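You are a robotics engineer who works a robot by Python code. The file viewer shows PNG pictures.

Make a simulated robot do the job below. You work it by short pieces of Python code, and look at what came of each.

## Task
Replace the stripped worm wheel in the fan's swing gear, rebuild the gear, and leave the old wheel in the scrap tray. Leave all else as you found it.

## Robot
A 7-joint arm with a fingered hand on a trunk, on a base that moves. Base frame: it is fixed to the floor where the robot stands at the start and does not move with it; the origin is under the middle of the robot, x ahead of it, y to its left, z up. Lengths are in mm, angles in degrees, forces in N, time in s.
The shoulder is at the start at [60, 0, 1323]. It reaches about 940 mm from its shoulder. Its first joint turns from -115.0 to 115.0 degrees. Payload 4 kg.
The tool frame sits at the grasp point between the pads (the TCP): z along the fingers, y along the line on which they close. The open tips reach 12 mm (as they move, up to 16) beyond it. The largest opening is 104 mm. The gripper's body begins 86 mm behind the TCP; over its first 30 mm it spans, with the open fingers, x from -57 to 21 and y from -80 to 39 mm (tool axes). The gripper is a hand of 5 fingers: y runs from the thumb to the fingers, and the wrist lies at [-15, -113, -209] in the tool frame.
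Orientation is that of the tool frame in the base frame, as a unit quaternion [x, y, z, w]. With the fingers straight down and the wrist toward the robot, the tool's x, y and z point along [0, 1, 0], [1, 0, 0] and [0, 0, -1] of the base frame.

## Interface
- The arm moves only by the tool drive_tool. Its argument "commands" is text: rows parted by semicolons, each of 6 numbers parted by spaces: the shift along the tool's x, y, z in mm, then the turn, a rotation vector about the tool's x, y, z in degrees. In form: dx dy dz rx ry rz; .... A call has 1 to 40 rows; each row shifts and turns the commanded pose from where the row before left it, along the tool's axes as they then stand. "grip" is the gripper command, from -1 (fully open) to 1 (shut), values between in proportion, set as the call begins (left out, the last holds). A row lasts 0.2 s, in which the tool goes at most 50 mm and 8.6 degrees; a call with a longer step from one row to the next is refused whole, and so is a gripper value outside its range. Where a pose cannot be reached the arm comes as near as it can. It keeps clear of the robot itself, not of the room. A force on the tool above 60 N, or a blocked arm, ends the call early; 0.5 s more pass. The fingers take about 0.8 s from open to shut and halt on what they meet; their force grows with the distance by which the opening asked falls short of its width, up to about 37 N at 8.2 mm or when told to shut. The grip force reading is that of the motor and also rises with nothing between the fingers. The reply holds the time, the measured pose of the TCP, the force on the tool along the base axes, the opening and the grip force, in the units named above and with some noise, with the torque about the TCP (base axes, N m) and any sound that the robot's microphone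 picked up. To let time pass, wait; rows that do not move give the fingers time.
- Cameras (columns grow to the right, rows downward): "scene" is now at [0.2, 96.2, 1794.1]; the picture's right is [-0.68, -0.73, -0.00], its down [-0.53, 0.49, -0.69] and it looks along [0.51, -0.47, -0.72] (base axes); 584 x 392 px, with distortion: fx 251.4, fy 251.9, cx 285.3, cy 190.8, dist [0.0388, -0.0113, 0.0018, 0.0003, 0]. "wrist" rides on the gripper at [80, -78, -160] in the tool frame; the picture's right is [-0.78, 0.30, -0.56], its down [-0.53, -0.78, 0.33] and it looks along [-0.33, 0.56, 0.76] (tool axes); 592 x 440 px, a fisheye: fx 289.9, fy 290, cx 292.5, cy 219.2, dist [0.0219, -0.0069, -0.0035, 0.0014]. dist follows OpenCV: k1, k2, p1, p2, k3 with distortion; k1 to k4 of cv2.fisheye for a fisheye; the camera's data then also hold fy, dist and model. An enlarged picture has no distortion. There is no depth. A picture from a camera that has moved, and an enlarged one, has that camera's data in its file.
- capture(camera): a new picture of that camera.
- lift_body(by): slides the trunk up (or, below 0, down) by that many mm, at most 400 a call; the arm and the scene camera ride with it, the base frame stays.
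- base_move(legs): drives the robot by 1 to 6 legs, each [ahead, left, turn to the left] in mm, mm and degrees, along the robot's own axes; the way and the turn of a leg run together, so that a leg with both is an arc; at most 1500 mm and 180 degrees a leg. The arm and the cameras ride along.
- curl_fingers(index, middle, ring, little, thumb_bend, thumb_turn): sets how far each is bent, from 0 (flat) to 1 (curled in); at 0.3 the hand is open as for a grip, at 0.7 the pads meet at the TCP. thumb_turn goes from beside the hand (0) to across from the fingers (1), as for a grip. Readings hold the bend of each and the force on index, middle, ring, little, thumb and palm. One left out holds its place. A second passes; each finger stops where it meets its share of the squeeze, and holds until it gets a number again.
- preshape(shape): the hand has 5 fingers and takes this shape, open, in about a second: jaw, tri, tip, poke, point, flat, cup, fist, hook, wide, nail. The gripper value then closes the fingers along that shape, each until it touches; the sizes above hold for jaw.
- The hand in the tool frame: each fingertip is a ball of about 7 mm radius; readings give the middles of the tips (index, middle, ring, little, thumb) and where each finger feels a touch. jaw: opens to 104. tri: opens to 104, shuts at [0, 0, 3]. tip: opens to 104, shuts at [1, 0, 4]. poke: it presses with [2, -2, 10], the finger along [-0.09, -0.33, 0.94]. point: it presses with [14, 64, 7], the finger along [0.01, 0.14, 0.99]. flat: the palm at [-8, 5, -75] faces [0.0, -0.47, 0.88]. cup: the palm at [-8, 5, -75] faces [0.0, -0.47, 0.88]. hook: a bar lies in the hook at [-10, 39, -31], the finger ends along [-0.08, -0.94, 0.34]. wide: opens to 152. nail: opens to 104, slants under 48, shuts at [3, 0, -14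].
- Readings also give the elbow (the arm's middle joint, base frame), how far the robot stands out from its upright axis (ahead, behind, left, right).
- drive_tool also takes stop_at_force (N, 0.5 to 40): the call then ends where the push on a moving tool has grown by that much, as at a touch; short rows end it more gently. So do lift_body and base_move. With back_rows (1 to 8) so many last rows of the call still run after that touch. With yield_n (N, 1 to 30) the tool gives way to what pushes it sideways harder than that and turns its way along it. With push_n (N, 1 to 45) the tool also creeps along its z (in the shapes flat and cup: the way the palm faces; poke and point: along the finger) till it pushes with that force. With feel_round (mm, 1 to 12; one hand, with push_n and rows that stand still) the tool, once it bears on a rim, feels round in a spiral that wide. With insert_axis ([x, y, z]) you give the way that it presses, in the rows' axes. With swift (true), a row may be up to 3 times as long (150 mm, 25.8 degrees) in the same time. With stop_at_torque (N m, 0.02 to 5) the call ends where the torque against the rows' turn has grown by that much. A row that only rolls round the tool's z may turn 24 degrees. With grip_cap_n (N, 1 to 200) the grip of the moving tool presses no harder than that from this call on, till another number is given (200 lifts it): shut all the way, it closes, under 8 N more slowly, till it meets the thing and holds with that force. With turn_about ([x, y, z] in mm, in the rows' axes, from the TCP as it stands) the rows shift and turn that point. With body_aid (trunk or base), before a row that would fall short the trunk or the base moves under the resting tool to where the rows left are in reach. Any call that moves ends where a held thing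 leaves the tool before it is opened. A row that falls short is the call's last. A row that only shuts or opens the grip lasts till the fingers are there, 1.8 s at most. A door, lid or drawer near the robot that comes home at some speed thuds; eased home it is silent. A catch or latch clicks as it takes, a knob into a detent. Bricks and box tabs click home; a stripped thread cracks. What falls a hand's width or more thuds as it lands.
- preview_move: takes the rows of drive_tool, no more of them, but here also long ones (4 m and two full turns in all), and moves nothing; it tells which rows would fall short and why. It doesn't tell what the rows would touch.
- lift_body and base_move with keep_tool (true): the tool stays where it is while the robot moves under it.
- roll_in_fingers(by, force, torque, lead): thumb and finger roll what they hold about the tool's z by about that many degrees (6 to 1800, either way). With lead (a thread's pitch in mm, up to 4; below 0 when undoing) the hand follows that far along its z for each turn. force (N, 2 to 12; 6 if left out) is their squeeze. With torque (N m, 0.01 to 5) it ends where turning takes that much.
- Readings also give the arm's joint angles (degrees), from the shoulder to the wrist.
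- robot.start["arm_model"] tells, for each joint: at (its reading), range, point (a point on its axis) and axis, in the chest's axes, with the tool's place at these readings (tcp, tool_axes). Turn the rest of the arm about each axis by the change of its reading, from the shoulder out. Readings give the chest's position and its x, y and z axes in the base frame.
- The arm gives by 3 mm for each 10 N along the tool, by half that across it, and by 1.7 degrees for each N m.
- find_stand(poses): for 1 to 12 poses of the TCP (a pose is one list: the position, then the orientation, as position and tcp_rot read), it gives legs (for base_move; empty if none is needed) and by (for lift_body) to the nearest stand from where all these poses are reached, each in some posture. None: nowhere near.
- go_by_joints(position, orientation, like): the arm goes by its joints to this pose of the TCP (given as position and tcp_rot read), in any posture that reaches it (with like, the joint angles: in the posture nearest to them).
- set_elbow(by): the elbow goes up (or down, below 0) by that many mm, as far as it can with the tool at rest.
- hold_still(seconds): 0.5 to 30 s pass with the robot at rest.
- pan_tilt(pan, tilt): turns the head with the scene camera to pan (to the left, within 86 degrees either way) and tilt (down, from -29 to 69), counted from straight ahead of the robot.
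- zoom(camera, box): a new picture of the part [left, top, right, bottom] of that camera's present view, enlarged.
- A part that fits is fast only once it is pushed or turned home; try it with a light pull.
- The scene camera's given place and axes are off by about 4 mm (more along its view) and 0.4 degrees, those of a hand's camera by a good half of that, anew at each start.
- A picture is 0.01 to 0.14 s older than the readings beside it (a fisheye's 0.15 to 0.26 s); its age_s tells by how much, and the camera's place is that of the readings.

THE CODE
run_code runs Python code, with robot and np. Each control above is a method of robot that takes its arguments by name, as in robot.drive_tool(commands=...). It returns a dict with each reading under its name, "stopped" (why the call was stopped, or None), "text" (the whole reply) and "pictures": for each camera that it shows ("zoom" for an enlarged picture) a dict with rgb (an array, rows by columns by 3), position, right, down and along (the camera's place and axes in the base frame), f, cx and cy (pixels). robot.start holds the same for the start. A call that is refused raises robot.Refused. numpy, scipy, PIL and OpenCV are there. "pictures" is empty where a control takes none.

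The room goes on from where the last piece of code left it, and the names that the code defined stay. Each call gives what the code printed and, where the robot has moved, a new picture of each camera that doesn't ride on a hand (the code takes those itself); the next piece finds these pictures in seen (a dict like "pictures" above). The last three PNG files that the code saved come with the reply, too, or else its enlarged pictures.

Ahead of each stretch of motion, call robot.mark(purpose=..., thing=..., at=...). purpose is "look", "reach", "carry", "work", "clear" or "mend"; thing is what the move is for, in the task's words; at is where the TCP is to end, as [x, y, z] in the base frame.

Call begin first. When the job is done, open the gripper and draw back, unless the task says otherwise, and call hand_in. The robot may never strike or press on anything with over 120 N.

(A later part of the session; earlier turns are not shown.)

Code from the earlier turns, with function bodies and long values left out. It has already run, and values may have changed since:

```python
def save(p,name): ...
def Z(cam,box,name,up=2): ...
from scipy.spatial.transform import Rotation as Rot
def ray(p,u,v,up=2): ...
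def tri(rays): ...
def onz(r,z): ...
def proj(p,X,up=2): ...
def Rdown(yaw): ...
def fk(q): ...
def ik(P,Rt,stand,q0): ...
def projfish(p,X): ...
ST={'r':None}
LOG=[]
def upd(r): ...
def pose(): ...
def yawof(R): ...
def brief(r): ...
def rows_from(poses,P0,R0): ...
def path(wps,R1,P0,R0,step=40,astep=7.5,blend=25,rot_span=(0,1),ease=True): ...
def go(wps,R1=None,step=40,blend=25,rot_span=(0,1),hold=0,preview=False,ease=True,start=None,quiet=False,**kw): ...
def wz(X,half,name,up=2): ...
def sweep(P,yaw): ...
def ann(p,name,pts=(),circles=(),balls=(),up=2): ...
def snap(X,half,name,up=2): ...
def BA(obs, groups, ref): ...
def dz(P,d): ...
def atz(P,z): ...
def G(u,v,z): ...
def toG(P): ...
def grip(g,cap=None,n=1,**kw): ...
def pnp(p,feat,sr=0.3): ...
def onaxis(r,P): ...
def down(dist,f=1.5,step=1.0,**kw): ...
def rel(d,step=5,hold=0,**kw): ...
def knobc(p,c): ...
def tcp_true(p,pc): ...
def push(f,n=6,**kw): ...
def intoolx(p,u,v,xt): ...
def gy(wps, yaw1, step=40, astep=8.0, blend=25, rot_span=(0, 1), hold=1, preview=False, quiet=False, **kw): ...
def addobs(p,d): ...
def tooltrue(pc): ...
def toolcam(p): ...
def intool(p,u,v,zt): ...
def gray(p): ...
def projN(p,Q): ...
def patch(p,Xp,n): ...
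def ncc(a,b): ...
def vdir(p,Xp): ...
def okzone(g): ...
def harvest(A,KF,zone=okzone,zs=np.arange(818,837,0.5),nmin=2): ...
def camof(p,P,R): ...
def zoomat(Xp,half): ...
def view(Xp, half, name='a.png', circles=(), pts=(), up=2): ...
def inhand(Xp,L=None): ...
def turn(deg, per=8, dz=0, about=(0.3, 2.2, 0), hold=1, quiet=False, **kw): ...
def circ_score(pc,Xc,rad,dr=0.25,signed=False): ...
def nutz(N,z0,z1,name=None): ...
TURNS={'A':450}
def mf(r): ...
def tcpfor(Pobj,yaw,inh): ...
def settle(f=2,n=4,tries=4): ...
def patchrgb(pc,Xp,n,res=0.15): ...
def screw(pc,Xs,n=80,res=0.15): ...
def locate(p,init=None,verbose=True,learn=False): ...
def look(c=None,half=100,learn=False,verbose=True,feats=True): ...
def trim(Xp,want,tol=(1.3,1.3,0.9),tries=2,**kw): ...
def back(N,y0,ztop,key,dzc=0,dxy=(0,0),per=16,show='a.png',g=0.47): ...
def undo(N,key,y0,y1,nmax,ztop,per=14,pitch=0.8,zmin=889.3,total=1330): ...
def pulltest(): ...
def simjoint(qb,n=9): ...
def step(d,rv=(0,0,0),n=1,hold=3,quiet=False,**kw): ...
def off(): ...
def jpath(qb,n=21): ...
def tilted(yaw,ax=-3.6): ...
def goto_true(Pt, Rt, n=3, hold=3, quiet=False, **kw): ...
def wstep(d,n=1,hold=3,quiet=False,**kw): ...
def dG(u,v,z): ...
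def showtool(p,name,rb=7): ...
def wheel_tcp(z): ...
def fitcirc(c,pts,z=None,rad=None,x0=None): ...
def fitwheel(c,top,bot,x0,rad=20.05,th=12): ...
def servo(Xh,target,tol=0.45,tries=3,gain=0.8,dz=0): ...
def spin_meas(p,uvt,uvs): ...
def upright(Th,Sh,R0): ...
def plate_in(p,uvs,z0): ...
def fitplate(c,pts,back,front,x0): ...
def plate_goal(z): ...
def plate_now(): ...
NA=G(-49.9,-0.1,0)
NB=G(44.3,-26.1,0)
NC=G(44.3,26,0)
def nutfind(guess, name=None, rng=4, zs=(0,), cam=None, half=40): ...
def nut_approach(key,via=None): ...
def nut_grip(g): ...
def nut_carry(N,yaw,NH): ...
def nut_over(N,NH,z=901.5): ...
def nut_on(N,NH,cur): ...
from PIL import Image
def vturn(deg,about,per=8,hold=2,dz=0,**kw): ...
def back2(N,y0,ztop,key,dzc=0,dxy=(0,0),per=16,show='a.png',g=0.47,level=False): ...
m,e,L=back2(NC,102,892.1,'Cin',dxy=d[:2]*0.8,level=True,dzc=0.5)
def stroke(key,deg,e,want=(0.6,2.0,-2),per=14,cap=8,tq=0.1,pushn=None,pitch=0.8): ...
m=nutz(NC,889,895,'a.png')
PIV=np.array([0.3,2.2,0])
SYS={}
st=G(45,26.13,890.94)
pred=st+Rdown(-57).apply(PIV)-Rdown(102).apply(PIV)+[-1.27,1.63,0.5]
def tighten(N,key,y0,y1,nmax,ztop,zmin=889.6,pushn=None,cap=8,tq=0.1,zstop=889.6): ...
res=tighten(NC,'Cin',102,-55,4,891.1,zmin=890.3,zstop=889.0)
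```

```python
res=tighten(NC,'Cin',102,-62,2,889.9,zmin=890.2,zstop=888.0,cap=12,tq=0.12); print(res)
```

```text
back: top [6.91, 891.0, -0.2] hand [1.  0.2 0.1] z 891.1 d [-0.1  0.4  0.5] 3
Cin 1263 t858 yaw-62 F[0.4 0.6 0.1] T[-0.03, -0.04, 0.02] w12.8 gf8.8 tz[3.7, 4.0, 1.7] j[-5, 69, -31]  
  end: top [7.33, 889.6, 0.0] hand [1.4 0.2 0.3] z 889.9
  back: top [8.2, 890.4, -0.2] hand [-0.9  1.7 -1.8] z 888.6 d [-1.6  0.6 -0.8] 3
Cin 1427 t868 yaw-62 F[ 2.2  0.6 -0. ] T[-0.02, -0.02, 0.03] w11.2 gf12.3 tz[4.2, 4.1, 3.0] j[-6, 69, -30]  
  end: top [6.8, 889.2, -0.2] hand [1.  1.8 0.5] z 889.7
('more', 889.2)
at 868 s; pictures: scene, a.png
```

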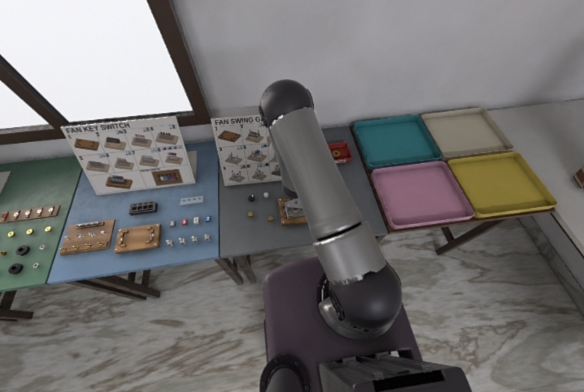

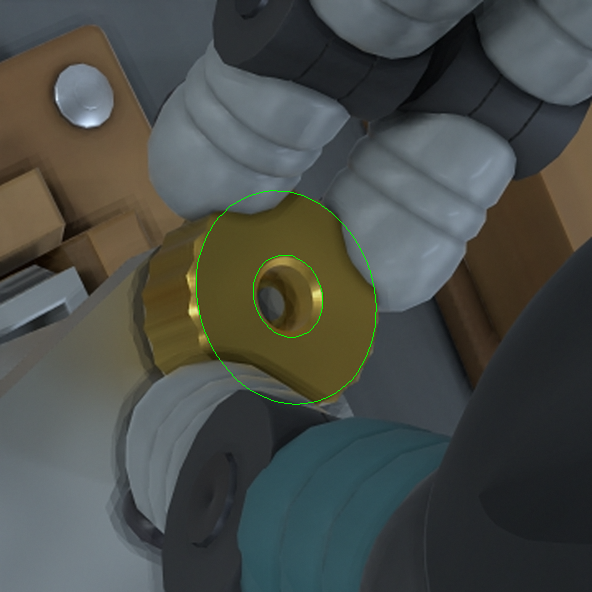

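```python
res=tighten(NC,'Cin',102,-62,1,889.2,zmin=889.8,zstop=887.0,cap=12,tq=0.12); print(res); brief(ST['r'])
```

```text
back: top [7.65, 890.0, -0.2] hand [-0.7  3.4  0.3] z 890.3 d [-0.2 -1.   0.1] 3
Cin 1591 t880 yaw-62 F[1.  1.2 0.1] T[0.02, -0.02, 0.13] w13.3 gf11.9 tz[4.5, 4.3, 2.8] j[-7, 69, -29]  stopped in row 14: the torque grew by the amount asked; the commanded pose is now the measured one
  end: top [6.45, 889.2, -0.2] hand [0.5 1.7 1.2] z 890.5
('stop', 889.2)
t 880.0 P [702.6, -279.3, 891.9] yaw -61.8 tilt(-0.1,0.2) F [1.4, 1.3, 0.4] T [0.02, -0.02, 0.13] w 13.3 gf 11.9 ff [8.9, 4.8, 0.0, 0.0, 10.1, 0.0] stop stopped in row 14: the torque grew by the amount asked; the commanded pose is now the measured one
    {'mean force': [0.95, 1.16, 0.13], 'touch': [[5.6, 10.7, 4.5], [-6.9, 10.1, 4.3], None, None, [-0.6, -6.9, 2.8]], "joints allow a turn about the tool's z of": [290.0, -360.0], 'stopped in row 14': 'the torque grew by the amount asked; the commanded pose is now the measured one'}
at 880 s; pictures: scene, a.png
```

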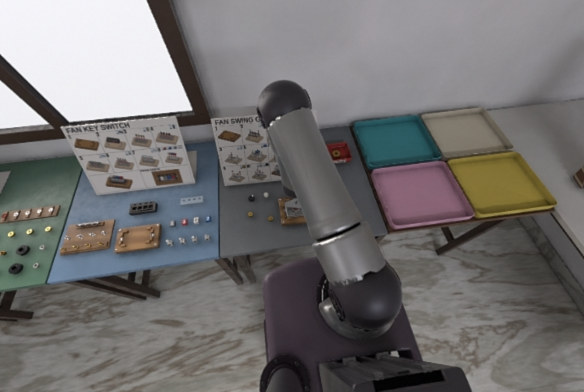

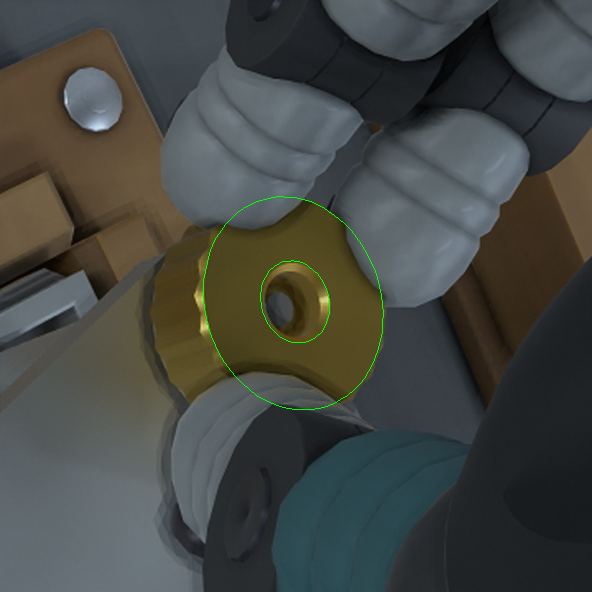

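```python
r=turn(-10,per=2,hold=2,stop_at_torque=0.07)
print(r['joint angles'])
L=look(verbose=False); print(nutz(NC,888,891,'a.png'))
```

```text
t 881.5 P [704.5, -277.3, 891.3] yaw -71.6 tilt(0.0,0.6) F [4.4, -1.5, 0.2] T [0.0, 0.03, 0.09] w 13.5 gf 12.1 ff [7.2, 6.5, 0.0, 0.1, 6.9, 0.0] stop None
    {'mean force': [3.41, -1.11, -0.21], 'touch': [[5.3, 9.0, 3.6], [-7.8, 12.1, 3.8], None, None, [2.2, -4.6, 4.0]], "joints allow a turn about the tool's z of": [280.0, -360.0]}
[-16.7, 69.1, -6.0, 103.7, 87.0, -29.9, -11.2]
[6.04, 889.5, 0.0]
at 881 s; pictures: scene, a.png
```

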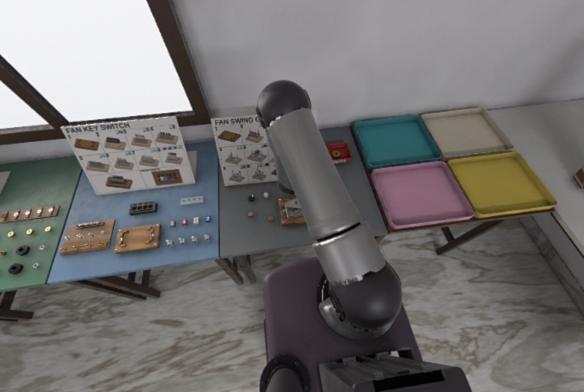

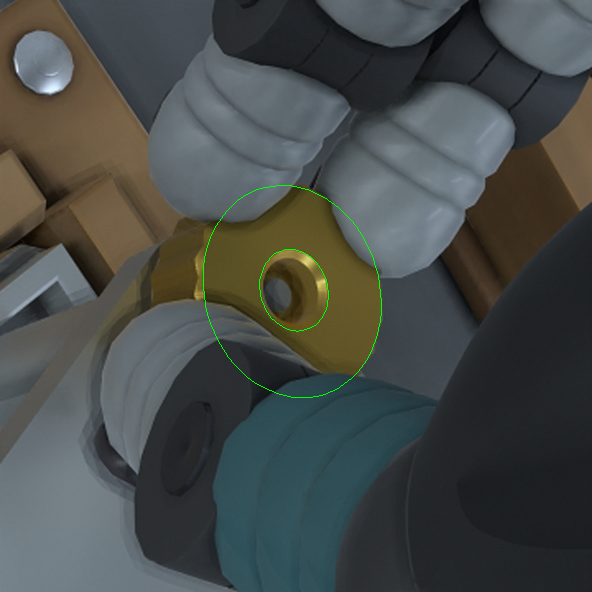

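```python
for r in LOG:
    if r['t']<330 and r.get('shape') in('tri','tip') and 'touch' in r:
        R=Rot.from_quat(r['tcp_rot']); g=toG(np.array(r['position']))
        if g[2]<897 and min(np.linalg.norm(g[:2]-toG(N)[:2]) for N in (NA,NB,NC))<8:
            print(r['t'],g.round(1),round(yawof(R)),r['wrist_torque'],r['gripper_force'],r['width'],(r['stopped'] or '')[:50],r.get('heard',''))
Image.fromarray(robot.capture(camera='wrist')['pictures']['wrist']['rgb']).save('b.png')
```

```text
124.2 [-54.5   2.9 889.4] -45 [0.02, 0.01, 0.03] 14.1 2.9  
130.4 [-50.3  -1.7 891.3] -45 [0.0, -0.05, 0.02] 4.4 14.6  
132.1 [-49.1  -2.4 891.3] -15 [0.0, 0.0, -0.04] 8.3 12.7  
134.0 [-45.3  -1.4 890.4] 45 [-0.03, 0.04, -0.02] 10.2 14.0  
140.7 [-50.1  -1.7 890.7] -45 [0.01, 0.04, 0.0] 6.7 15.2  
143.1 [-46.1  -1.1 891.4] 45 [-0.02, 0.01, -0.01] 7.7 14.5  
149.4 [-49.8  -2.1 890. ] -45 [-0.02, -0.03, 0.02] 8.0 14.0  
151.7 [-45.7  -1.1 889.3] 45 [0.01, 0.02, -0.04] 8.2 13.4  
157.5 [-50.   -2.4 891.1] -45 [0.0, -0.03, 0.01] 5.1 12.5  
159.8 [-45.5  -1.5 891.8] 45 [0.01, -0.01, -0.03] 5.8 12.5  
166.3 [-49.3  -2.2 891. ] -45 [-0.01, 0.0, 0.0] 8.3 13.2  
168.7 [-45.6  -0.3 891.4] 45 [0.01, -0.01, -0.05] 8.4 12.3  
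175.3 [-47.5  -1.1 890.9] -45 [-0.01, 0.01, 0.01] 7.1 12.0  
177.6 [-46.   -0.9 893.4] 50 [0.01, -0.01, -0.03] 9.5 10.8  
184.2 [-51.1  -2.1 892. ] -45 [0.0, -0.02, 0.04] 9.1 13.6  
186.7 [-45.   -1.4 896.2] 50 [-0.01, -0.01, 0.03] 4.9 11.1  
194.6 [-49.2  -2.4 890.8] -45 [-0.02, -0.03, 0.03] 7.7 12.1  
196.8 [-46.   -0.9 890.8] 50 [0.03, 0.01, 0.02] 7.9 12.6  
203.3 [-48.9  -2.1 890.1] -45 [0.01, 0.0, -0.01] 5.4 15.9  
205.6 [-45.7  -2.8 890.5] 50 [0.0, 0.01, -0.01] 8.1 14.4  
212.2 [-47.8  -1.4 890.9] -45 [-0.05, -0.04, -0.01] 7.9 11.4  
214.6 [-46.5  -1.5 891.1] 50 [-0.03, 0.01, 0.05] 7.8 10.3  
221.7 [-47.   -1.5 892. ] -45 [0.0, -0.04, -0.03] 8.6 12.4  
224.0 [-45.2  -0.9 892.1] 50 [0.04, -0.03, 0.02] 8.0 12.4  
230.7 [-48.4  -3.4 890.6] -45 [0.01, -0.03, -0.01] 7.6 13.4  
232.9 [-45.7  -0.8 890.5] 50 [0.04, 0.03, 0.0] 8.1 12.4  
238.8 [-50.2  -1.5 890.5] -45 [-0.02, -0.02, -0.02] 5.7 14.1  
241.0 [-46.6  -2.3 890.3] 50 [0.0, 0.01, 0.01] 8.7 16.1  
247.0 [-49.9  -2.3 889.5] -45 [-0.03, -0.02, 0.0] 6.0 12.2  
249.3 [-46.5  -2.3 891. ] 50 [0.02, 0.0, -0.05] 6.5 12.2  
254.2 [-48.   -1.8 890. ] -45 [0.02, 0.0, -0.03] 7.8 12.4  
256.4 [-45.3  -0.1 889.7] 50 [-0.01, -0.01, -0.02] 8.1 11.2  
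261.8 [-49.9  -1.9 890.6] -45 [-0.01, -0.06, 0.04] 7.4 11.1  
264.1 [-47.5  -2.  890.9] 50 [-0.01, 0.02, -0.03] 7.0 12.2  
269.1 [-50.6  -2.  890.7] -45 [-0.01, -0.03, -0.01] 7.8 16.6  
271.3 [-47.   -0.9 890.6] 50 [-0.02, -0.01, 0.01] 8.1 14.7  
272.6 [-45.9  -1.4 893.9] 50 [-0.03, 0.02, 0.0] 8.2 14.4  
289.5 [ 42.7 -26.2 886.8] -80 [-0.02, 0.0, 0.0] 12.3 14.1  
290.6 [ 42.9 -26.6 886.7] -73 [-0.06, 0.0, -0.01] 12.1 13.4  
291.5 [ 43.  -28.  888.8] -66 [0.0, 0.01, -0.02] 11.8 13.4  
292.5 [ 43.1 -28.  889. ] -59 [-0.04, -0.02, -0.01] 12.4 12.1  
294.4 [ 45.8 -28.4 888.6] 5 [-0.02, -0.01, 0.0] 8.5 13.0  
296.1 [ 47.8 -28.2 888.7] 70 [0.0, 0.02, -0.02] 9.8 11.7  
302.1 [ 41.9 -26.9 889.1] -70 [-0.04, -0.01, 0.0] 5.5 13.3  
305.3 [ 48.6 -27.3 890. ] 90 [0.0, 0.0, -0.04] 5.6 13.2  
311.4 [ 43.2 -27.9 890. ] -70 [0.01, -0.03, 0.0] 8.0 12.8  
314.7 [ 47.5 -25.9 891.4] 90 [-0.02, 0.02, 0.0] 8.2 11.8  
320.9 [ 44.  -26.8 891.3] -70 [-0.02, -0.05, 0.0] 8.1 12.7  
324.1 [ 47.2 -26.2 890.3] 90 [0.02, 0.01, -0.03] 8.2 10.6
at 881 s; pictures: b.png
```

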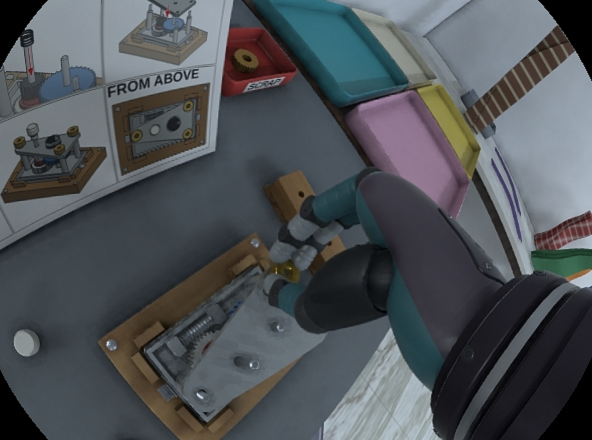

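```python
P,R=pose()
robot.mark(purpose='clear',thing='thumb nut',at=list(atz(P,930)))
r=upd(robot.drive_tool(commands='0 0 0 0 0 0',grip=0.4))
gB=nut_approach('nutB',via=[atz(P,935)]); print(ST['r']['joint angles'])
```

```text
t 886.9 P [675.0, -105.8, 832.1] yaw -8.6 tilt(1.6,-0.4) F [-0.6, -0.2, -0.1] T [-0.01, -0.06, 0.01] w 31.0 gf 0.0 ff [0.1, 0.0, 0.0, 0.0, 0.0, 0.0] stop None
    {'mean force': [0.11, 0.06, -0.18], "joints allow a turn about the tool's z of": [310.0, -350.0]}
nut [-126.64  -22.96  813.3 ] in hand [ 2.91  4.46 18.93] 7.82415
[-25.4, 80.3, 1.3, 109.4, 22.7, -48.0, 3.8]
at 887 s; pictures: scene, a.png
```

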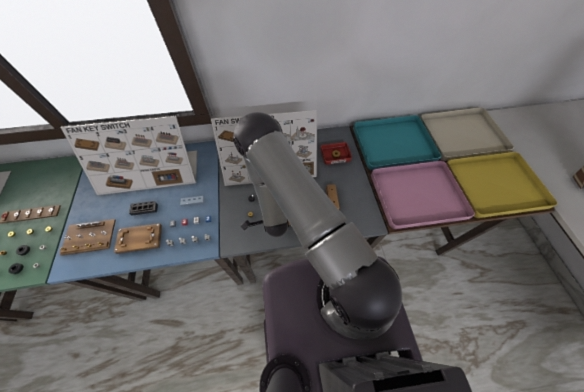

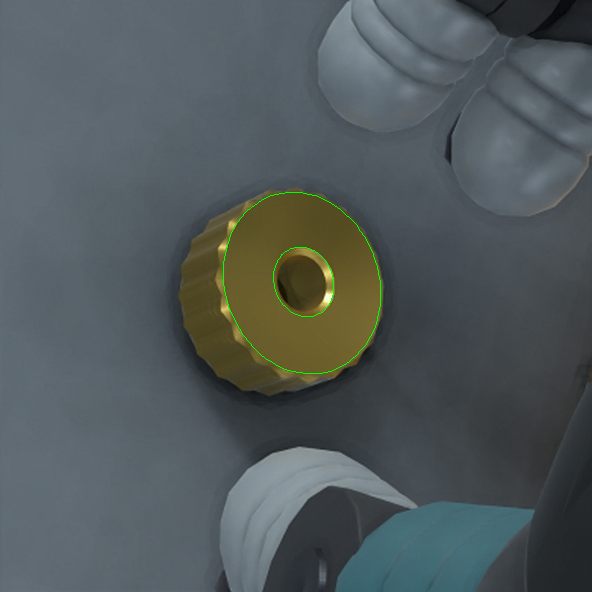

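```python
NH=nut_grip(gB)
print(ST['r']['gripper_force'])
```

```text
before grip [ 0.84  0.88 -1.18] 10.0 [678.1, -103.6, 812.1] [None, None, None, None, [4.0, -27.3, 12.2]]
t 889.9 P [677.8, -103.5, 812.3] yaw -8.6 tilt(1.3,-0.5) F [-1.2, 0.6, 4.3] T [0.05, 0.08, 0.03] w 7.9 gf 6.7 ff [3.5, 4.6, 0.0, 0.1, 11.2, 0.0] stop None
    {'mean force': [-1.23, 0.08, 3.8], 'touch': [[6.0, 4.6, 3.6], [-5.9, 6.1, 5.4], None, None, [1.3, -14.2, 5.9]], "joints allow a turn about the tool's z of": [320.0, -350.0]}
held [ 1.29 -2.69 -1.27] 9.1
6.7
at 890 s; pictures: scene, a.png
```

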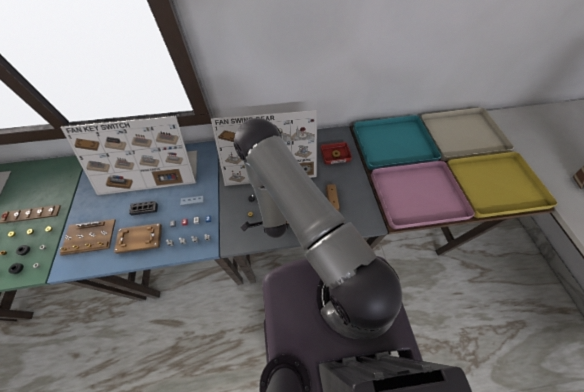

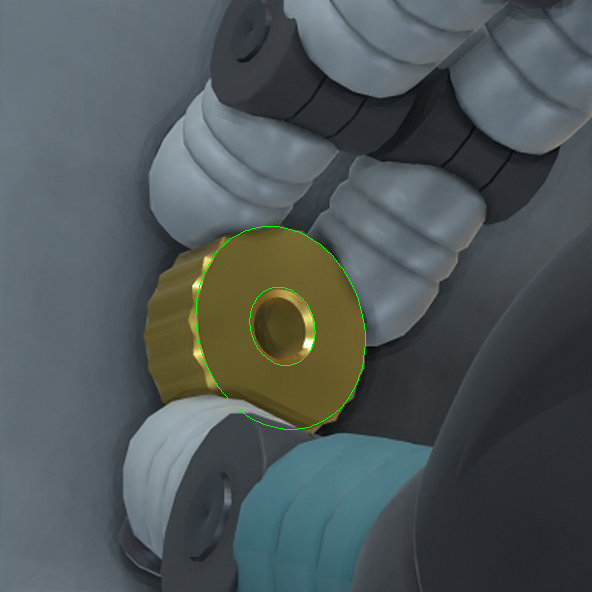

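```python
NH=nut_carry(NB,90,NH); print(NH)
```

```text
t 894.7 P [652.9, -271.2, 903.9] yaw 90.2 tilt(0.1,1.5) F [-0.2, -0.6, -0.8] T [0.01, 0.0, 0.0] w 7.6 gf 7.4 ff [4.1, 5.2, 0.0, 0.0, 7.7, 0.0] stop None
    {'mean force': [0.38, 0.03, 0.01], 'touch': [[6.0, 4.2, 3.2], [-6.2, 5.6, 5.4], None, None, [-0.7, -11.1, 3.8]], "joints allow a turn about the tool's z of": [360.0, -230.0]}
[6.5, 71.6, -14.9, 92.6, -116.6, -57.9, 12.3]
look scr 3 res 0.02 G [ 40.52 -24.91 901.99] true-read [ 0.73  2.45 -1.91] rot [ 0.05 -0.03 -0.04]
nut [ 43.13 -25.32 903.19] [ 0.79 -2.49 -1.26] 8.4
[ 0.79 -2.49 -1.26]
at 895 s; pictures: scene, a.png
```

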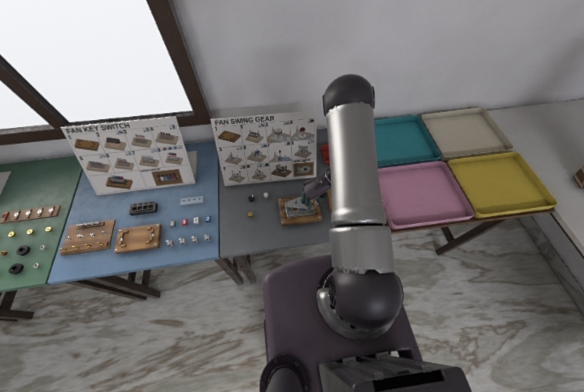

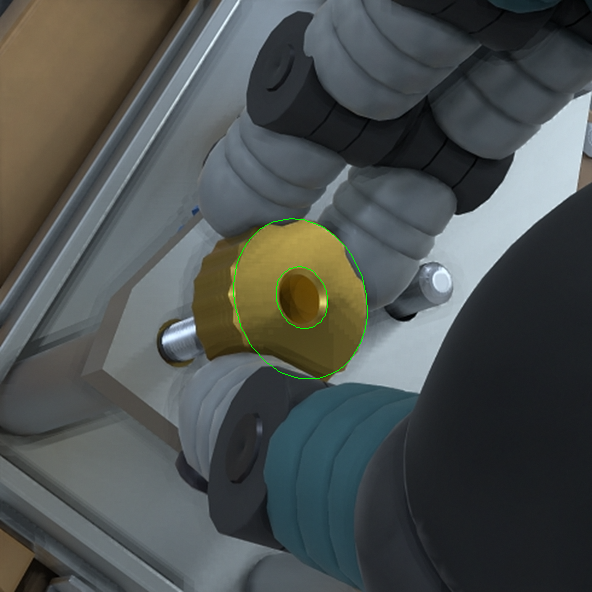

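```python
def nut_on2(N,NH,ztgt=892.0):
    L=ST['L']; cur=L['Pt']+L['Rt'].apply(NH); P,R=pose(); e=atz(N,cur[2])-cur
    rest=cur[2]-ztgt-1.0; n=int(np.ceil(rest/1.6))
    ds=[e*0.9+[0,0,-1.0]]+[np.array([0,0,-rest/n])]*n
    rows=['%.3f %.3f %.3f 0 0 0'%tuple(R.inv().apply(d)) for d in ds]+['0 0 0 0 0 0']*3
    r=upd(robot.drive_tool(commands='; '.join(rows),stop_at_force=2.5)); brief(r)
    L=look(verbose=False); cur=L['Pt']+L['Rt'].apply(NH); print('nut at',toG(cur)); m=nutz(N,890,901,'a.png'); print('seen',m,inhand(atz(N,m[1]))); return m
robot.mark(purpose='carry',thing='thumb nut',at=list(atz(NB,891)))
m=nut_on2(NB,NH)
```

```text
t 897.0 P [650.6, -272.4, 892.8] yaw 90.2 tilt(0.1,1.5) F [0.9, 2.0, -0.9] T [0.03, -0.01, 0.01] w 7.5 gf 7.0 ff [4.3, 6.9, 0.1, 0.0, 7.4, 0.0] stop stopped in row 9: the force on the tool changed by as much as was asked; the commanded pose now lies on the row's line, as far along as the tool got
    {'touch': [[6.7, 6.0, 3.7], [-5.9, 6.7, 4.8], None, None, [-1.4, -11.6, 2.8]], "joints allow a turn about the tool's z of": [360.0, -230.0], 'stopped in row 9': "the force on the tool changed by as much as was asked; the commanded pose now lies on the row's line, as far along as the tool got"}
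nut at [ 44.16 -25.79 892.63]
seen [8.84, 893.3, 0.0] [ 1.11 -2.56 -1.93]
at 897 s; pictures: scene, a.png
```

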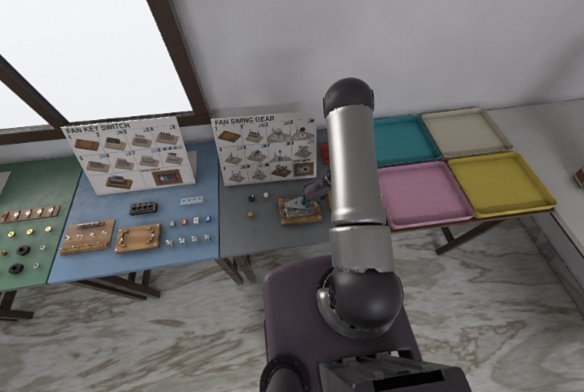

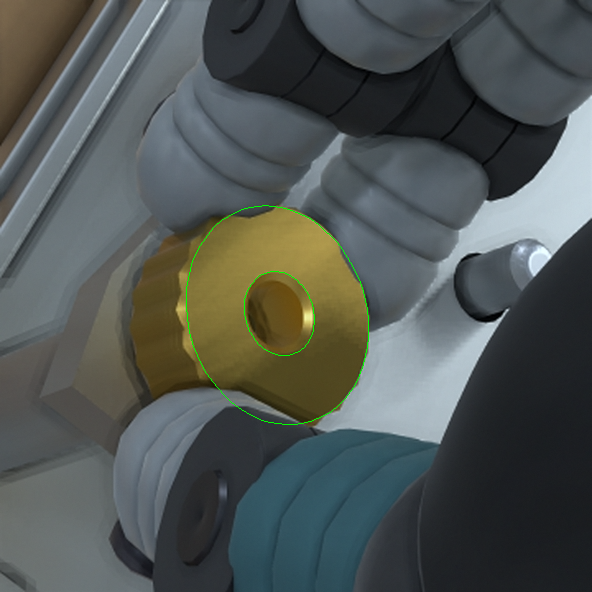

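```python
robot.mark(purpose='work',thing='thumb nut',at=list(atz(NB,890)))
r=vturn(-152,[0.9,-1.5,0],push_n=1.5,stop_at_torque=0.12); TURNS['Bin']=152
print(r['joint angles'])
L=look(); m=nutz(NB,890,895,'a.png'); print(m, inhand(atz(NB,m[1])))
```

```text
t 901.5 P [650.8, -275.5, 890.2] yaw -62.1 tilt(0.8,-1.7) F [4.6, 2.2, 0.3] T [0.01, -0.02, 0.02] w 7.2 gf 6.9 ff [6.8, 3.9, 0.0, 0.0, 7.9, 0.1] stop None
    {'mean force': [4.77, 1.83, 1.58], 'touch': [[7.3, 6.6, 4.3], [-6.7, 3.9, 5.2], None, None, [0.3, -11.5, 4.3]], "joints allow a turn about the tool's z of": [290.0, -360.0]}
[-3.6, 70.2, 7.6, 115.1, 58.9, -47.6, 1.2]
look scr 2 res 0.04 G [ 47.06 -27.39 890.3 ] true-read [-0.59  0.64  0.1 ] rot [ 0.   -0.01  0.47]
[7.85, 891.6, 0.2] [ 2.69 -1.39 -1.35]
at 901 s; pictures: scene, a.png
```

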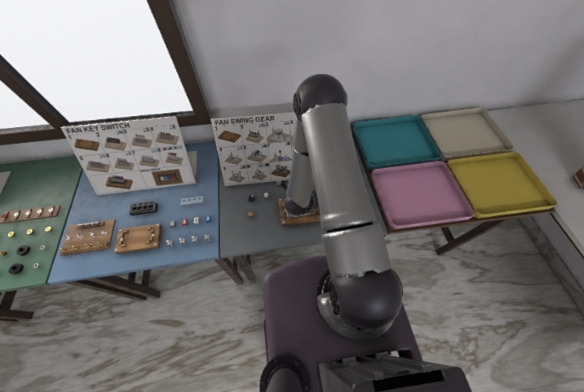

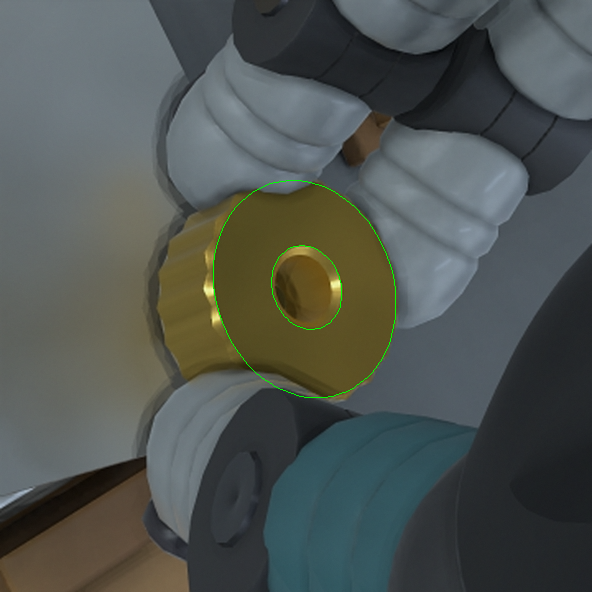

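```python
def tighten(N,key,y0,y1,nmax,ztop,zmin=890.0,pushn=None,cap=8,tq=0.1,zstop=887,level=False,per=14):
    for i in range(nmax):
        L=ST['L']; R0=Rdown(y0)
        pred=L['Pt']+L['Rt'].apply(PIV)-R0.apply(PIV); zt=max(ztop-1.8,zmin)
        target=atz(N,zt)-R0.apply([0.6,2.0,0]); d=np.clip(target-pred-SYS.get(key,np.zeros(3)),-4.5,4.5)
        m,e,L=back2(N,y0,ztop+0.3,key,dxy=d[:2],dzc=d[2],level=level and i==0)
        s0=SYS.get(key,np.zeros(3)); SYS[key]=s0+0.5*((L['Pt']-(pred+d))-s0)
        print('  back: top',m,'hand',e.round(1),'z',L['Pt'][2].round(1),'d',d.round(1),L['ns'],'yaw %.0f'%yawof(pose()[1]),ST['r']['stopped'] or '')
        if L['ns']<2 or m[0]<4 or np.linalg.norm(e[:2]-[0.6,2])>5 or ST['r']['stopped']: return 'look',ztop
        r=stroke(key,y1-y0,e,want=(0.6,2.0,e[2]-(L['Pt'][2]-zt)),pushn=pushn,cap=cap,tq=tq,per=per)
        if r is None: return 'bad',ztop
        L=look(verbose=False); m=nutz(N,ztop-1.5,ztop+1,'a.png'); ztop=m[1]; print('  end: top',m,'hand',inhand(atz(N,ztop)).round(1),'z',L['Pt'][2].round(1))
        if r['stopped'] or 'heard' in r or np.linalg.norm(mf(r))>9: return 'stop',ztop
        if 'touch' not in r or r['width']<8.5: return 'check',ztop
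        if ztop<=zstop: return 'near',ztop
    return 'more',ztop
print(SYS); SYS['Bin']=SYS['Cin']*0.7
res=tighten(NB,'Bin',90,-70,2,891.6,level=True); print(res)
```

```text
{'Cin': array([0.33, 0.92, 0.38])}
  back: top [9.39, 893.0, -0.2] hand [ 1.4  1.1 -3.8] z 889.2 d [ 0.4  3.9 -0.6] 3 yaw 90 
Bin 312 t911 yaw-70 F[-0.6 -2.6  0.2] T[-0.02, 0.0, 0.02] w13.9 gf7.9 tz[4.0, 3.6, 1.4] j[11, 68, -47]  
  end: top [7.06, 891.3, -0.2] hand [ 1.2  1.9 -1.7] z 889.6
  back: top [9.31, 892.7, 0.0] hand [ 2.8  1.6 -3.5] z 889.2 d [ 0.4 -0.3  0.5] 3 yaw 90 
Bin 472 t920 yaw-70 F[ 1.9 -2.  -0. ] T[-0.03, -0.04, 0.0] w13.2 gf7.7 tz[4.4, 4.3, 1.6] j[13, 68, -49]  
  end: top [7.05, 891.1, -0.2] hand [ 1.7  1.3 -1. ] z 890.1
('more', 891.1)
at 920 s; pictures: scene, a.png
```

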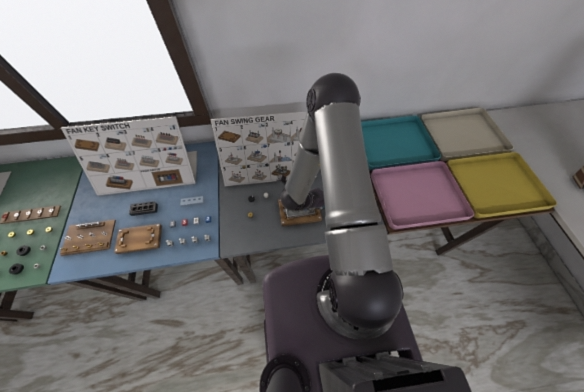

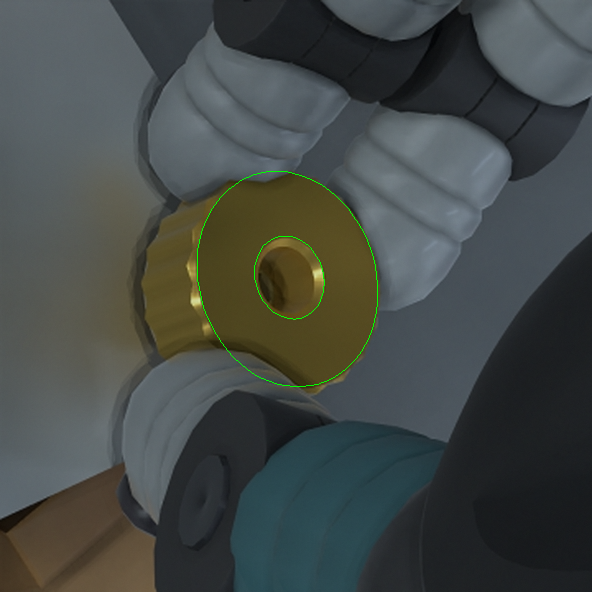

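```python
res=tighten(NB,'Bin',90,-70,5,891.1,zmin=889.9); print(res, ST['r']['joint angles'])
```

```text
back: top [9.56, 892.4, 0.0] hand [ 1.2  1.5 -2. ] z 890.4 d [-0.3  0.2  0.3] 3 yaw 90 
Bin 632 t930 yaw-70 F[ 2.7  2.4 -0.1] T[0.01, -0.05, 0.03] w12.8 gf7.6 tz[3.7, 2.8, 2.7] j[16, 67, -51]  
  end: top [7.62, 890.6, 0.0] hand [ 1.3  1.9 -0. ] z 890.6
  back: top [10.35, 892.2, 0.0] hand [-0.3  2.3 -1.9] z 890.3 d [-0.8 -0.7 -0.4] 3 yaw 90 
Bin 791 t940 yaw-70 F[ 7.5  3.8 -0.2] T[-0.03, -0.07, 0.07] w10.4 gf8.2 tz[5.3, 4.7, 3.2] j[16, 66, -51]  
  end: top [7.06, 890.4, -0.2] hand [-0.8  2.9  0.2] z 890.6
  back: top [10.68, 891.5, -0.2] hand [-3.1  4.1 -2.6] z 888.9 d [-2.  -2.2 -0.6] 3 yaw 89 
Bin 951 t950 yaw-70 F[4.6 4.1 0.1] T[0.02, -0.05, 0.04] w11.8 gf7.9 tz[3.8, 2.7, 3.3] j[15, 67, -51]  
  end: top [7.26, 889.9, -0.2] hand [-0.5  2.4  0.2] z 890.1
  back: top [9.83, 891.2, 0.0] hand [ 0.8  3.7 -1.4] z 889.8 d [-0.  -0.6  0.4] 3 yaw 90 
Bin 1111 t960 yaw-70 F[3.4 1.6 0.1] T[0.0, 0.0, 0.02] w12.5 gf8.3 tz[4.0, 4.0, 3.0] j[17, 67, -53]  
  end: top [7.77, 889.7, 0.0] hand [1.4 1.8 0.7] z 890.4
  back: top [8.84, 890.7, 0.0] hand [ 2.5  0.5 -0.9] z 889.8 d [1.6 1.4 0.2] 3 yaw 90 
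Bin 1271 t971 yaw-70 F[ 3.2  1.3 -0.3] T[-0.02, -0.04, 0.07] w13.8 gf8.1 tz[3.5, 3.0, 2.3] j[17, 66, -53]  
  end: top [7.32, 889.3, 0.0] hand [1.2 1.5 0.9] z 890.2
('more', 889.3) [5.1, 71.5, 17.4, 112.8, 66.1, -53.2, -5.6]
at 971 s; pictures: scene, a.png
```

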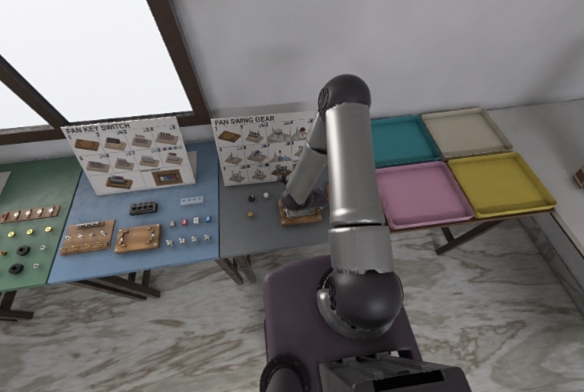

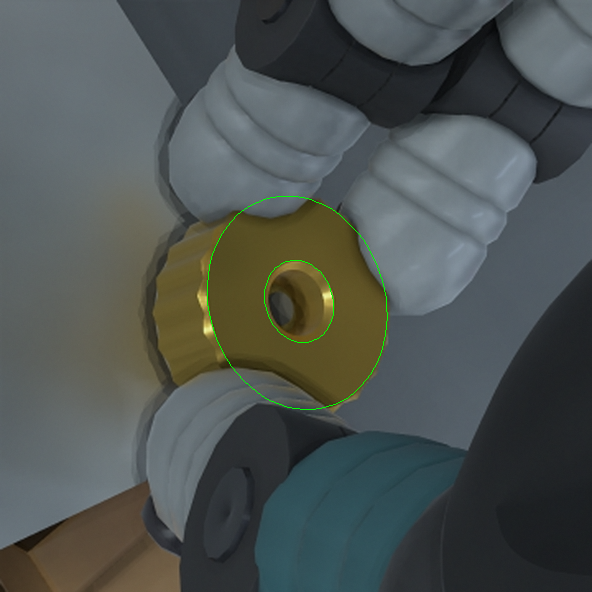

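```python
res=tighten(NB,'Bin',90,-70,2,889.3,zmin=889.4,cap=12,tq=0.11); print(res, ST['r']['joint angles']); brief(ST['r'])
```

```text
back: top [9.49, 890.6, 0.0] hand [ 1.4  0.5 -1. ] z 889.6 d [ 0.4  0.9 -0.1] 3 yaw 90 
Bin 1431 t980 yaw-70 F[7.8 3.1 0. ] T[-0.03, -0.03, 0.04] w11.5 gf11.7 tz[4.0, 4.1, 3.1] j[18, 66, -54]  
  end: top [6.84, 888.9, 0.0] hand [0.7 1.3 1.1] z 890.0
  back: top [9.44, 890.3, -0.2] hand [-0.6  1.9  0.4] z 890.7 d [-0.6  0.1  0. ] 3 yaw 90 
Bin 1582 t990 yaw-61 F[ 4.2  1.2 -0.7] T[0.01, -0.02, 0.08] w12.9 gf11.9 tz[4.1, 4.0, 2.0] j[16, 56, -53]  stopped in row 12: the torque grew by the amount asked; the commanded pose is now the measured one
  end: top [6.32, 888.8, 0.0] hand [-0.9  3.   0. ] z 888.8
('stop', 888.8) [5.8, 72.2, 16.2, 114.6, 56.1, -52.9, -5.6]
t 990.2 P [652.0, -269.2, 889.9] yaw -61.0 tilt(0.1,0.3) F [4.2, 1.2, -0.7] T [0.01, -0.02, 0.08] w 12.9 gf 11.9 ff [10.9, 7.4, 0.0, 0.0, 8.8, 0.1] stop stopped in row 12: the torque grew by the amount asked; the commanded pose is now the measured one
    {'touch': [[6.2, 9.0, 4.1], [-6.0, 13.2, 4.0], None, None, [-0.2, -5.6, 2.0]], "joints allow a turn about the tool's z of": [290.0, -360.0], 'stopped in row 12': 'the torque grew by the amount asked; the commanded pose is now the measured one'}
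at 990 s; pictures: scene, a.png
```

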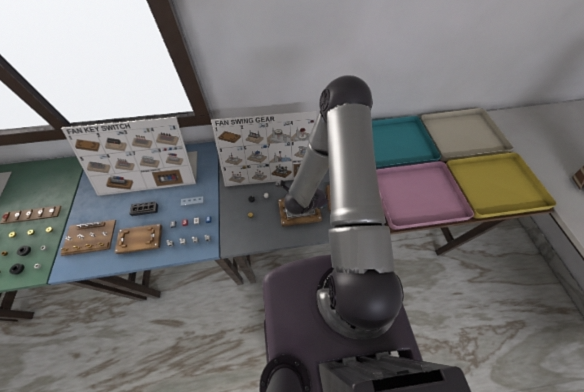

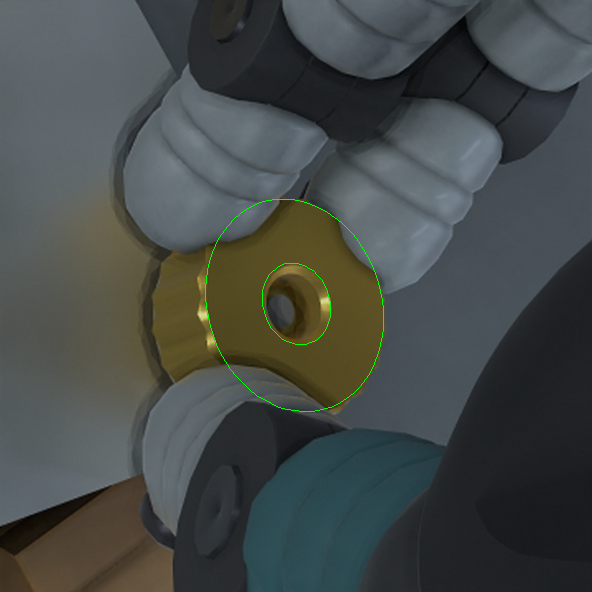

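```python
def knurl(N,z,r0=9.6):
    # phase of the knurl on the side facing the camera, in the world
    p=zoomat(atz(N,z-3),24); L=ST['L']; pc=camof(p,L['Pt'],L['Rt']); im=p['rgb'].astype(float).sum(2)
    w=pc['position']-atz(N,z); a0=np.arctan2(w[1],w[0]); A=a0+np.radians(np.arange(-25,25,0.5)); out=[]
    for a in A:
        vs=[]
        for dz in (1.5,2.5,3.5,4.5):
            u,v=proj(pc,atz(N,z-dz)+r0*np.array([np.cos(a),np.sin(a),0]),1); vs.append(im[int(round(v)),int(round(u))])
        out.append(np.mean(vs))
    return np.degrees(A),np.array(out)
k0=knurl(NB,888.8)
r=turn(-8,per=2,hold=3,stop_at_torque=0.08)
L=look(verbose=False); print(nutz(NB,888,891,'a.png')); k1=knurl(NB,888.8)
import matplotlib; matplotlib.use('Agg')
```

```text
t 992.1 P [654.2, -268.6, 888.3] yaw -68.2 tilt(0.4,0.2) F [7.0, 0.9, 0.3] T [-0.03, -0.01, 0.08] w 9.9 gf 11.8 ff [8.8, 10.2, 0.1, 0.0, 9.6, 0.0] stop None
    {'mean force': [6.81, 0.73, 0.05], 'touch': [[4.8, 7.2, 4.2], [-5.6, 13.2, 3.2], None, None, [0.9, -5.2, 2.0]], "joints allow a turn about the tool's z of": [280.0, -360.0]}
[6.23, 888.7, 0.0]
Traceback (most recent call last):
  File "code237", line 14, in <module>
    import matplotlib; matplotlib.use('Agg')
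    ^^^^^^^^^^^^^^^^^
ModuleNotFoundError: No module named 'matplotlib'
at 992 s; pictures: scene, a.png
```

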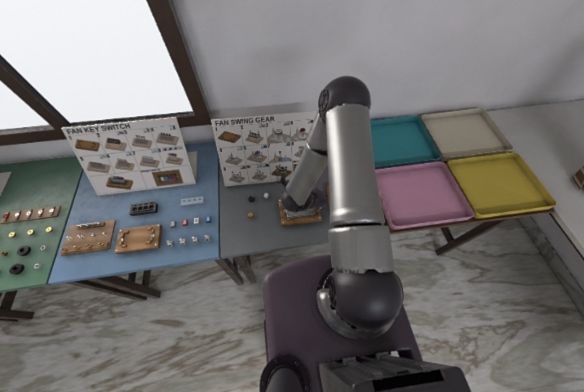

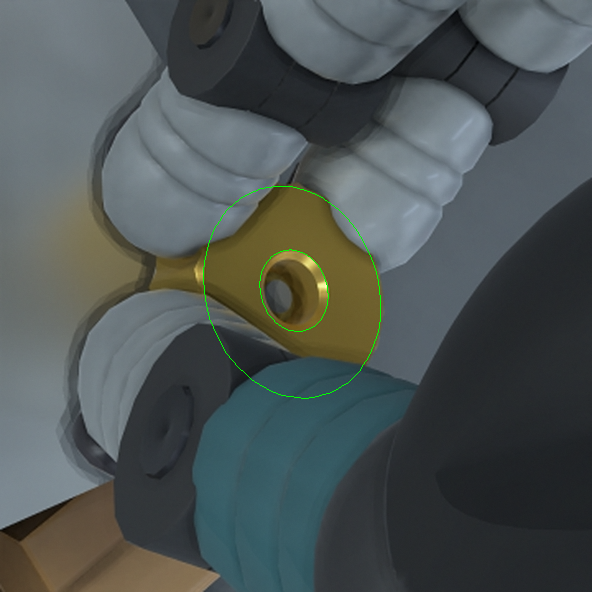

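```python
P,R=pose()
robot.mark(purpose='clear',thing='thumb nut',at=list(atz(P,930)))
r=upd(robot.drive_tool(commands='0 0 0 0 0 0',grip=0.4)); brief(r)
gA=nut_approach('nutA',via=[atz(P,935)]); print(ST['r']['joint angles'])
```

```text
t 994.5 P [654.4, -268.8, 888.5] yaw -68.4 tilt(0.3,0.1) F [0.7, -0.3, -0.6] T [-0.03, 0.01, -0.01] w 33.2 gf 0.1 ff [0.1, 0.0, 0.0, 0.0, 0.0, 0.1] stop None
    {'mean force': [1.28, -0.02, -0.85], "joints allow a turn about the tool's z of": [280.0, -360.0]}
t 997.9 P [712.0, -26.8, 834.8] yaw -8.1 tilt(1.3,-0.1) F [0.2, 0.4, -0.3] T [-0.02, 0.02, -0.01] w 33.2 gf 0.0 ff [0.0, 0.0, 0.0, 0.0, 0.0, 0.1] stop None
    {'mean force': [0.49, -0.01, 0.01], "joints allow a turn about the tool's z of": [310.0, -240.0]}
nut [-208.7     6.85  813.3 ] in hand [ 1.17  9.46 21.72] 7.731163
[-16.6, 82.9, 20.7, 99.4, 36.8, -49.9, -24.7]
at 998 s; pictures: scene, a.png
```

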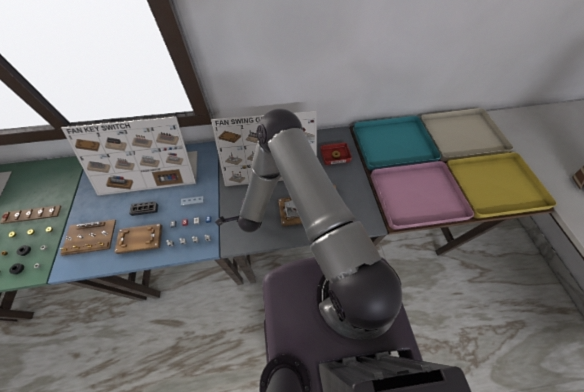

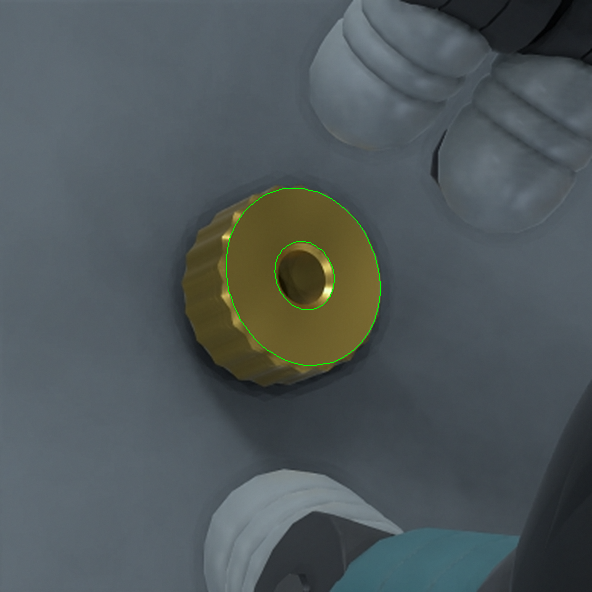

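```python
def nut_grip(g,dz=-0.6,hv=6):
    Rn=tilted(-8.6,-1.5); Pn=g-Rn.apply([0.3,0.8,dz])
    r=go([Pn+[0,0,hv],Pn],Rn,step=7,hold=3,quiet=True,blend=4)
    g2,e,s=nutfind(g,rng=3); print('before grip',e,round(s,1),ST['r']['position'],ST['r'].get('touch'))
    d=np.array([e[0]-0.3,e[1]-0.8,0]); d=d*0.8 if np.linalg.norm(d)>1.2 else d*0
    robot.mark(purpose='work',thing='thumb nut',at=ST['r']['position'])
    r=upd(robot.drive_tool(commands='%.2f %.2f 0 0 0 0; 0 0 0 0 0 0'%(d[0],d[1]),grip=1,grip_cap_n=7)); brief(r)
    if r['gripper_force']<5: r=upd(robot.drive_tool(commands='0 0 0 0 0 0',grip=1,grip_cap_n=7)); brief(r)
    P,R=pose(); g3,e,s=nutfind(P+R.apply([0.3,0.8,e[2]]),'a.png',rng=4); print('held',e,round(s,1)); return e
NH=nut_grip(gA,dz=0.2,hv=13)
```

```text
before grip [-0.04 -0.17 -0.3 ] 8.6 [723.7, -26.7, 813.0] None
t 1001.4 P [723.4, -26.6, 813.2] yaw -8.8 tilt(1.5,-0.1) F [0.0, 0.0, 1.2] T [0.02, -0.02, -0.03] w 14.7 gf 3.4 ff [0.8, 0.0, 0.0, 0.0, 0.9, 0.0] stop None
    {'mean force': [0.08, 0.13, 0.26], 'touch': [[5.1, 4.7, 4.2], None, None, None, [0.1, -10.8, 2.7]], "joints allow a turn about the tool's z of": [310.0, -230.0]}
t 1002.2 P [723.2, -26.6, 813.1] yaw -8.8 tilt(1.5,-0.1) F [-0.1, 0.1, 0.2] T [-0.01, 0.02, 0.01] w 13.4 gf 4.2 ff [2.1, 1.6, 0.0, 0.0, 3.9, 0.0] stop None
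    {'mean force': [0.04, 0.13, 0.16], 'touch': [[6.3, 6.0, 3.6], [-4.8, 8.2, 2.5], None, None, [0.5, -10.5, 3.8]], "joints allow a turn about the tool's z of": [310.0, -230.0]}
held [-0.12 -0.96 -0.35] 8.1
at 1002 s; pictures: scene, a.png
```

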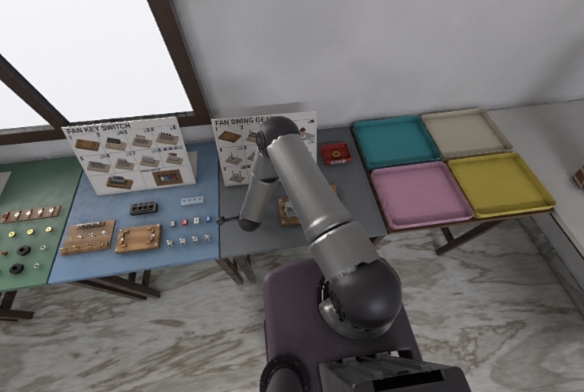

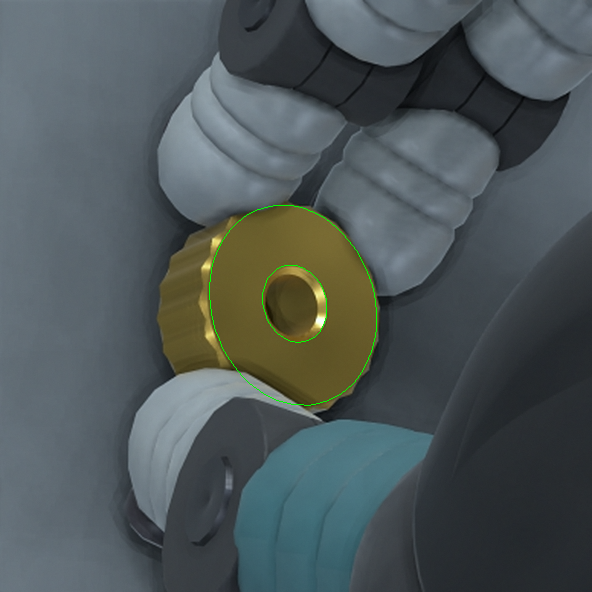

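```python
NH=nut_carry(NA,50,NH); print(NH)
```

```text
t 1005.3 P [690.7, -185.2, 903.9] yaw 50.2 tilt(0.9,0.9) F [-0.5, -0.5, -1.0] T [-0.02, -0.01, 0.0] w 13.5 gf 7.0 ff [3.0, 2.3, 0.0, 0.0, 5.7, 0.1] stop None
    {'mean force': [-0.04, -0.24, -0.59], 'touch': [[5.5, 5.9, 3.6], [-6.0, 7.3, 3.5], None, None, [0.1, -10.3, 1.9]], "joints allow a turn about the tool's z of": [360.0, -180.0]}
[39.7, 78.2, 36.0, 107.1, -50.9, -4.1, -39.5]
loc scr 1 n=15/39 G [-49.15   1.68 904.49] true-read [2.54 1.17 0.59] rot [ 0.17  0.03 -0.26]
look scr 1 res 0.0 G [-49.15   1.68 904.49] true-read [2.54 1.17 0.59] rot [ 0.02 -0.02 -0.02]
nut [-48.95   1.53 904.82] [ 0.03 -0.23 -0.33] 6.7
[ 0.03 -0.23 -0.33]
at 1005 s; pictures: scene, a.png
```

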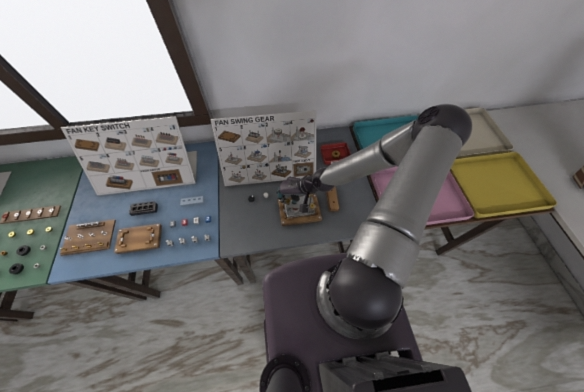

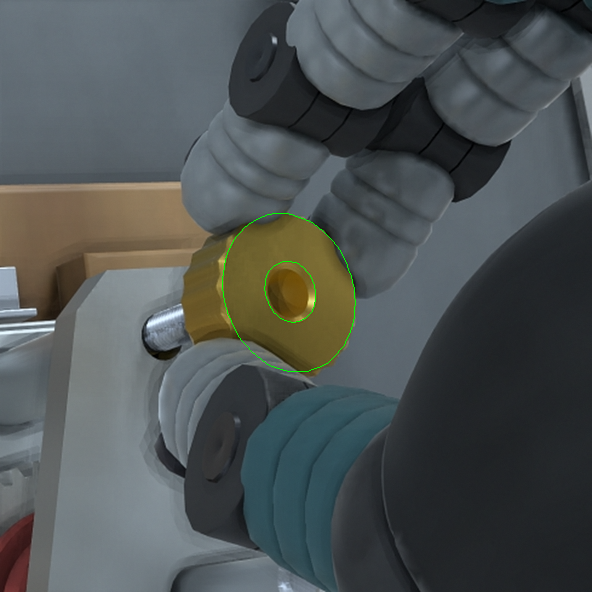

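```python
print(ST['r']['elbow'])
for r in LOG:
    if 190<r['t']<200 and 'joint angles' in r: print(r['t'],round(yawof(Rot.from_quat(r['tcp_rot']))),r['joint angles'],r['elbow'])
Image.fromarray(robot.capture(camera='wrist')['pictures']['wrist']['rgb']).save('b.png')
```

```text
[506.8, -447.1, 1396.1]
190.2 50 [38.1, 76.6, 34.5, 107.2, -61.7, -4.7, -26.6] [510.5, -441.2, 1397.4]
192.7 -45 [-2.0, 71.0, 20.9, 112.3, 56.1, -53.6, -14.7] [607.8, -232.6, 1430.9]
194.6 -45 [-1.9, 70.9, 20.8, 112.3, 56.0, -53.5, -14.7] [608.9, -230.8, 1429.5]
196.8 50 [35.6, 76.2, 31.8, 106.6, -65.6, -7.0, -21.4] [519.4, -429.1, 1402.6]
199.0 50 [35.5, 76.2, 31.7, 106.6, -65.3, -7.2, -21.4] [519.4, -429.1, 1402.6]
at 1005 s; pictures: b.png
```

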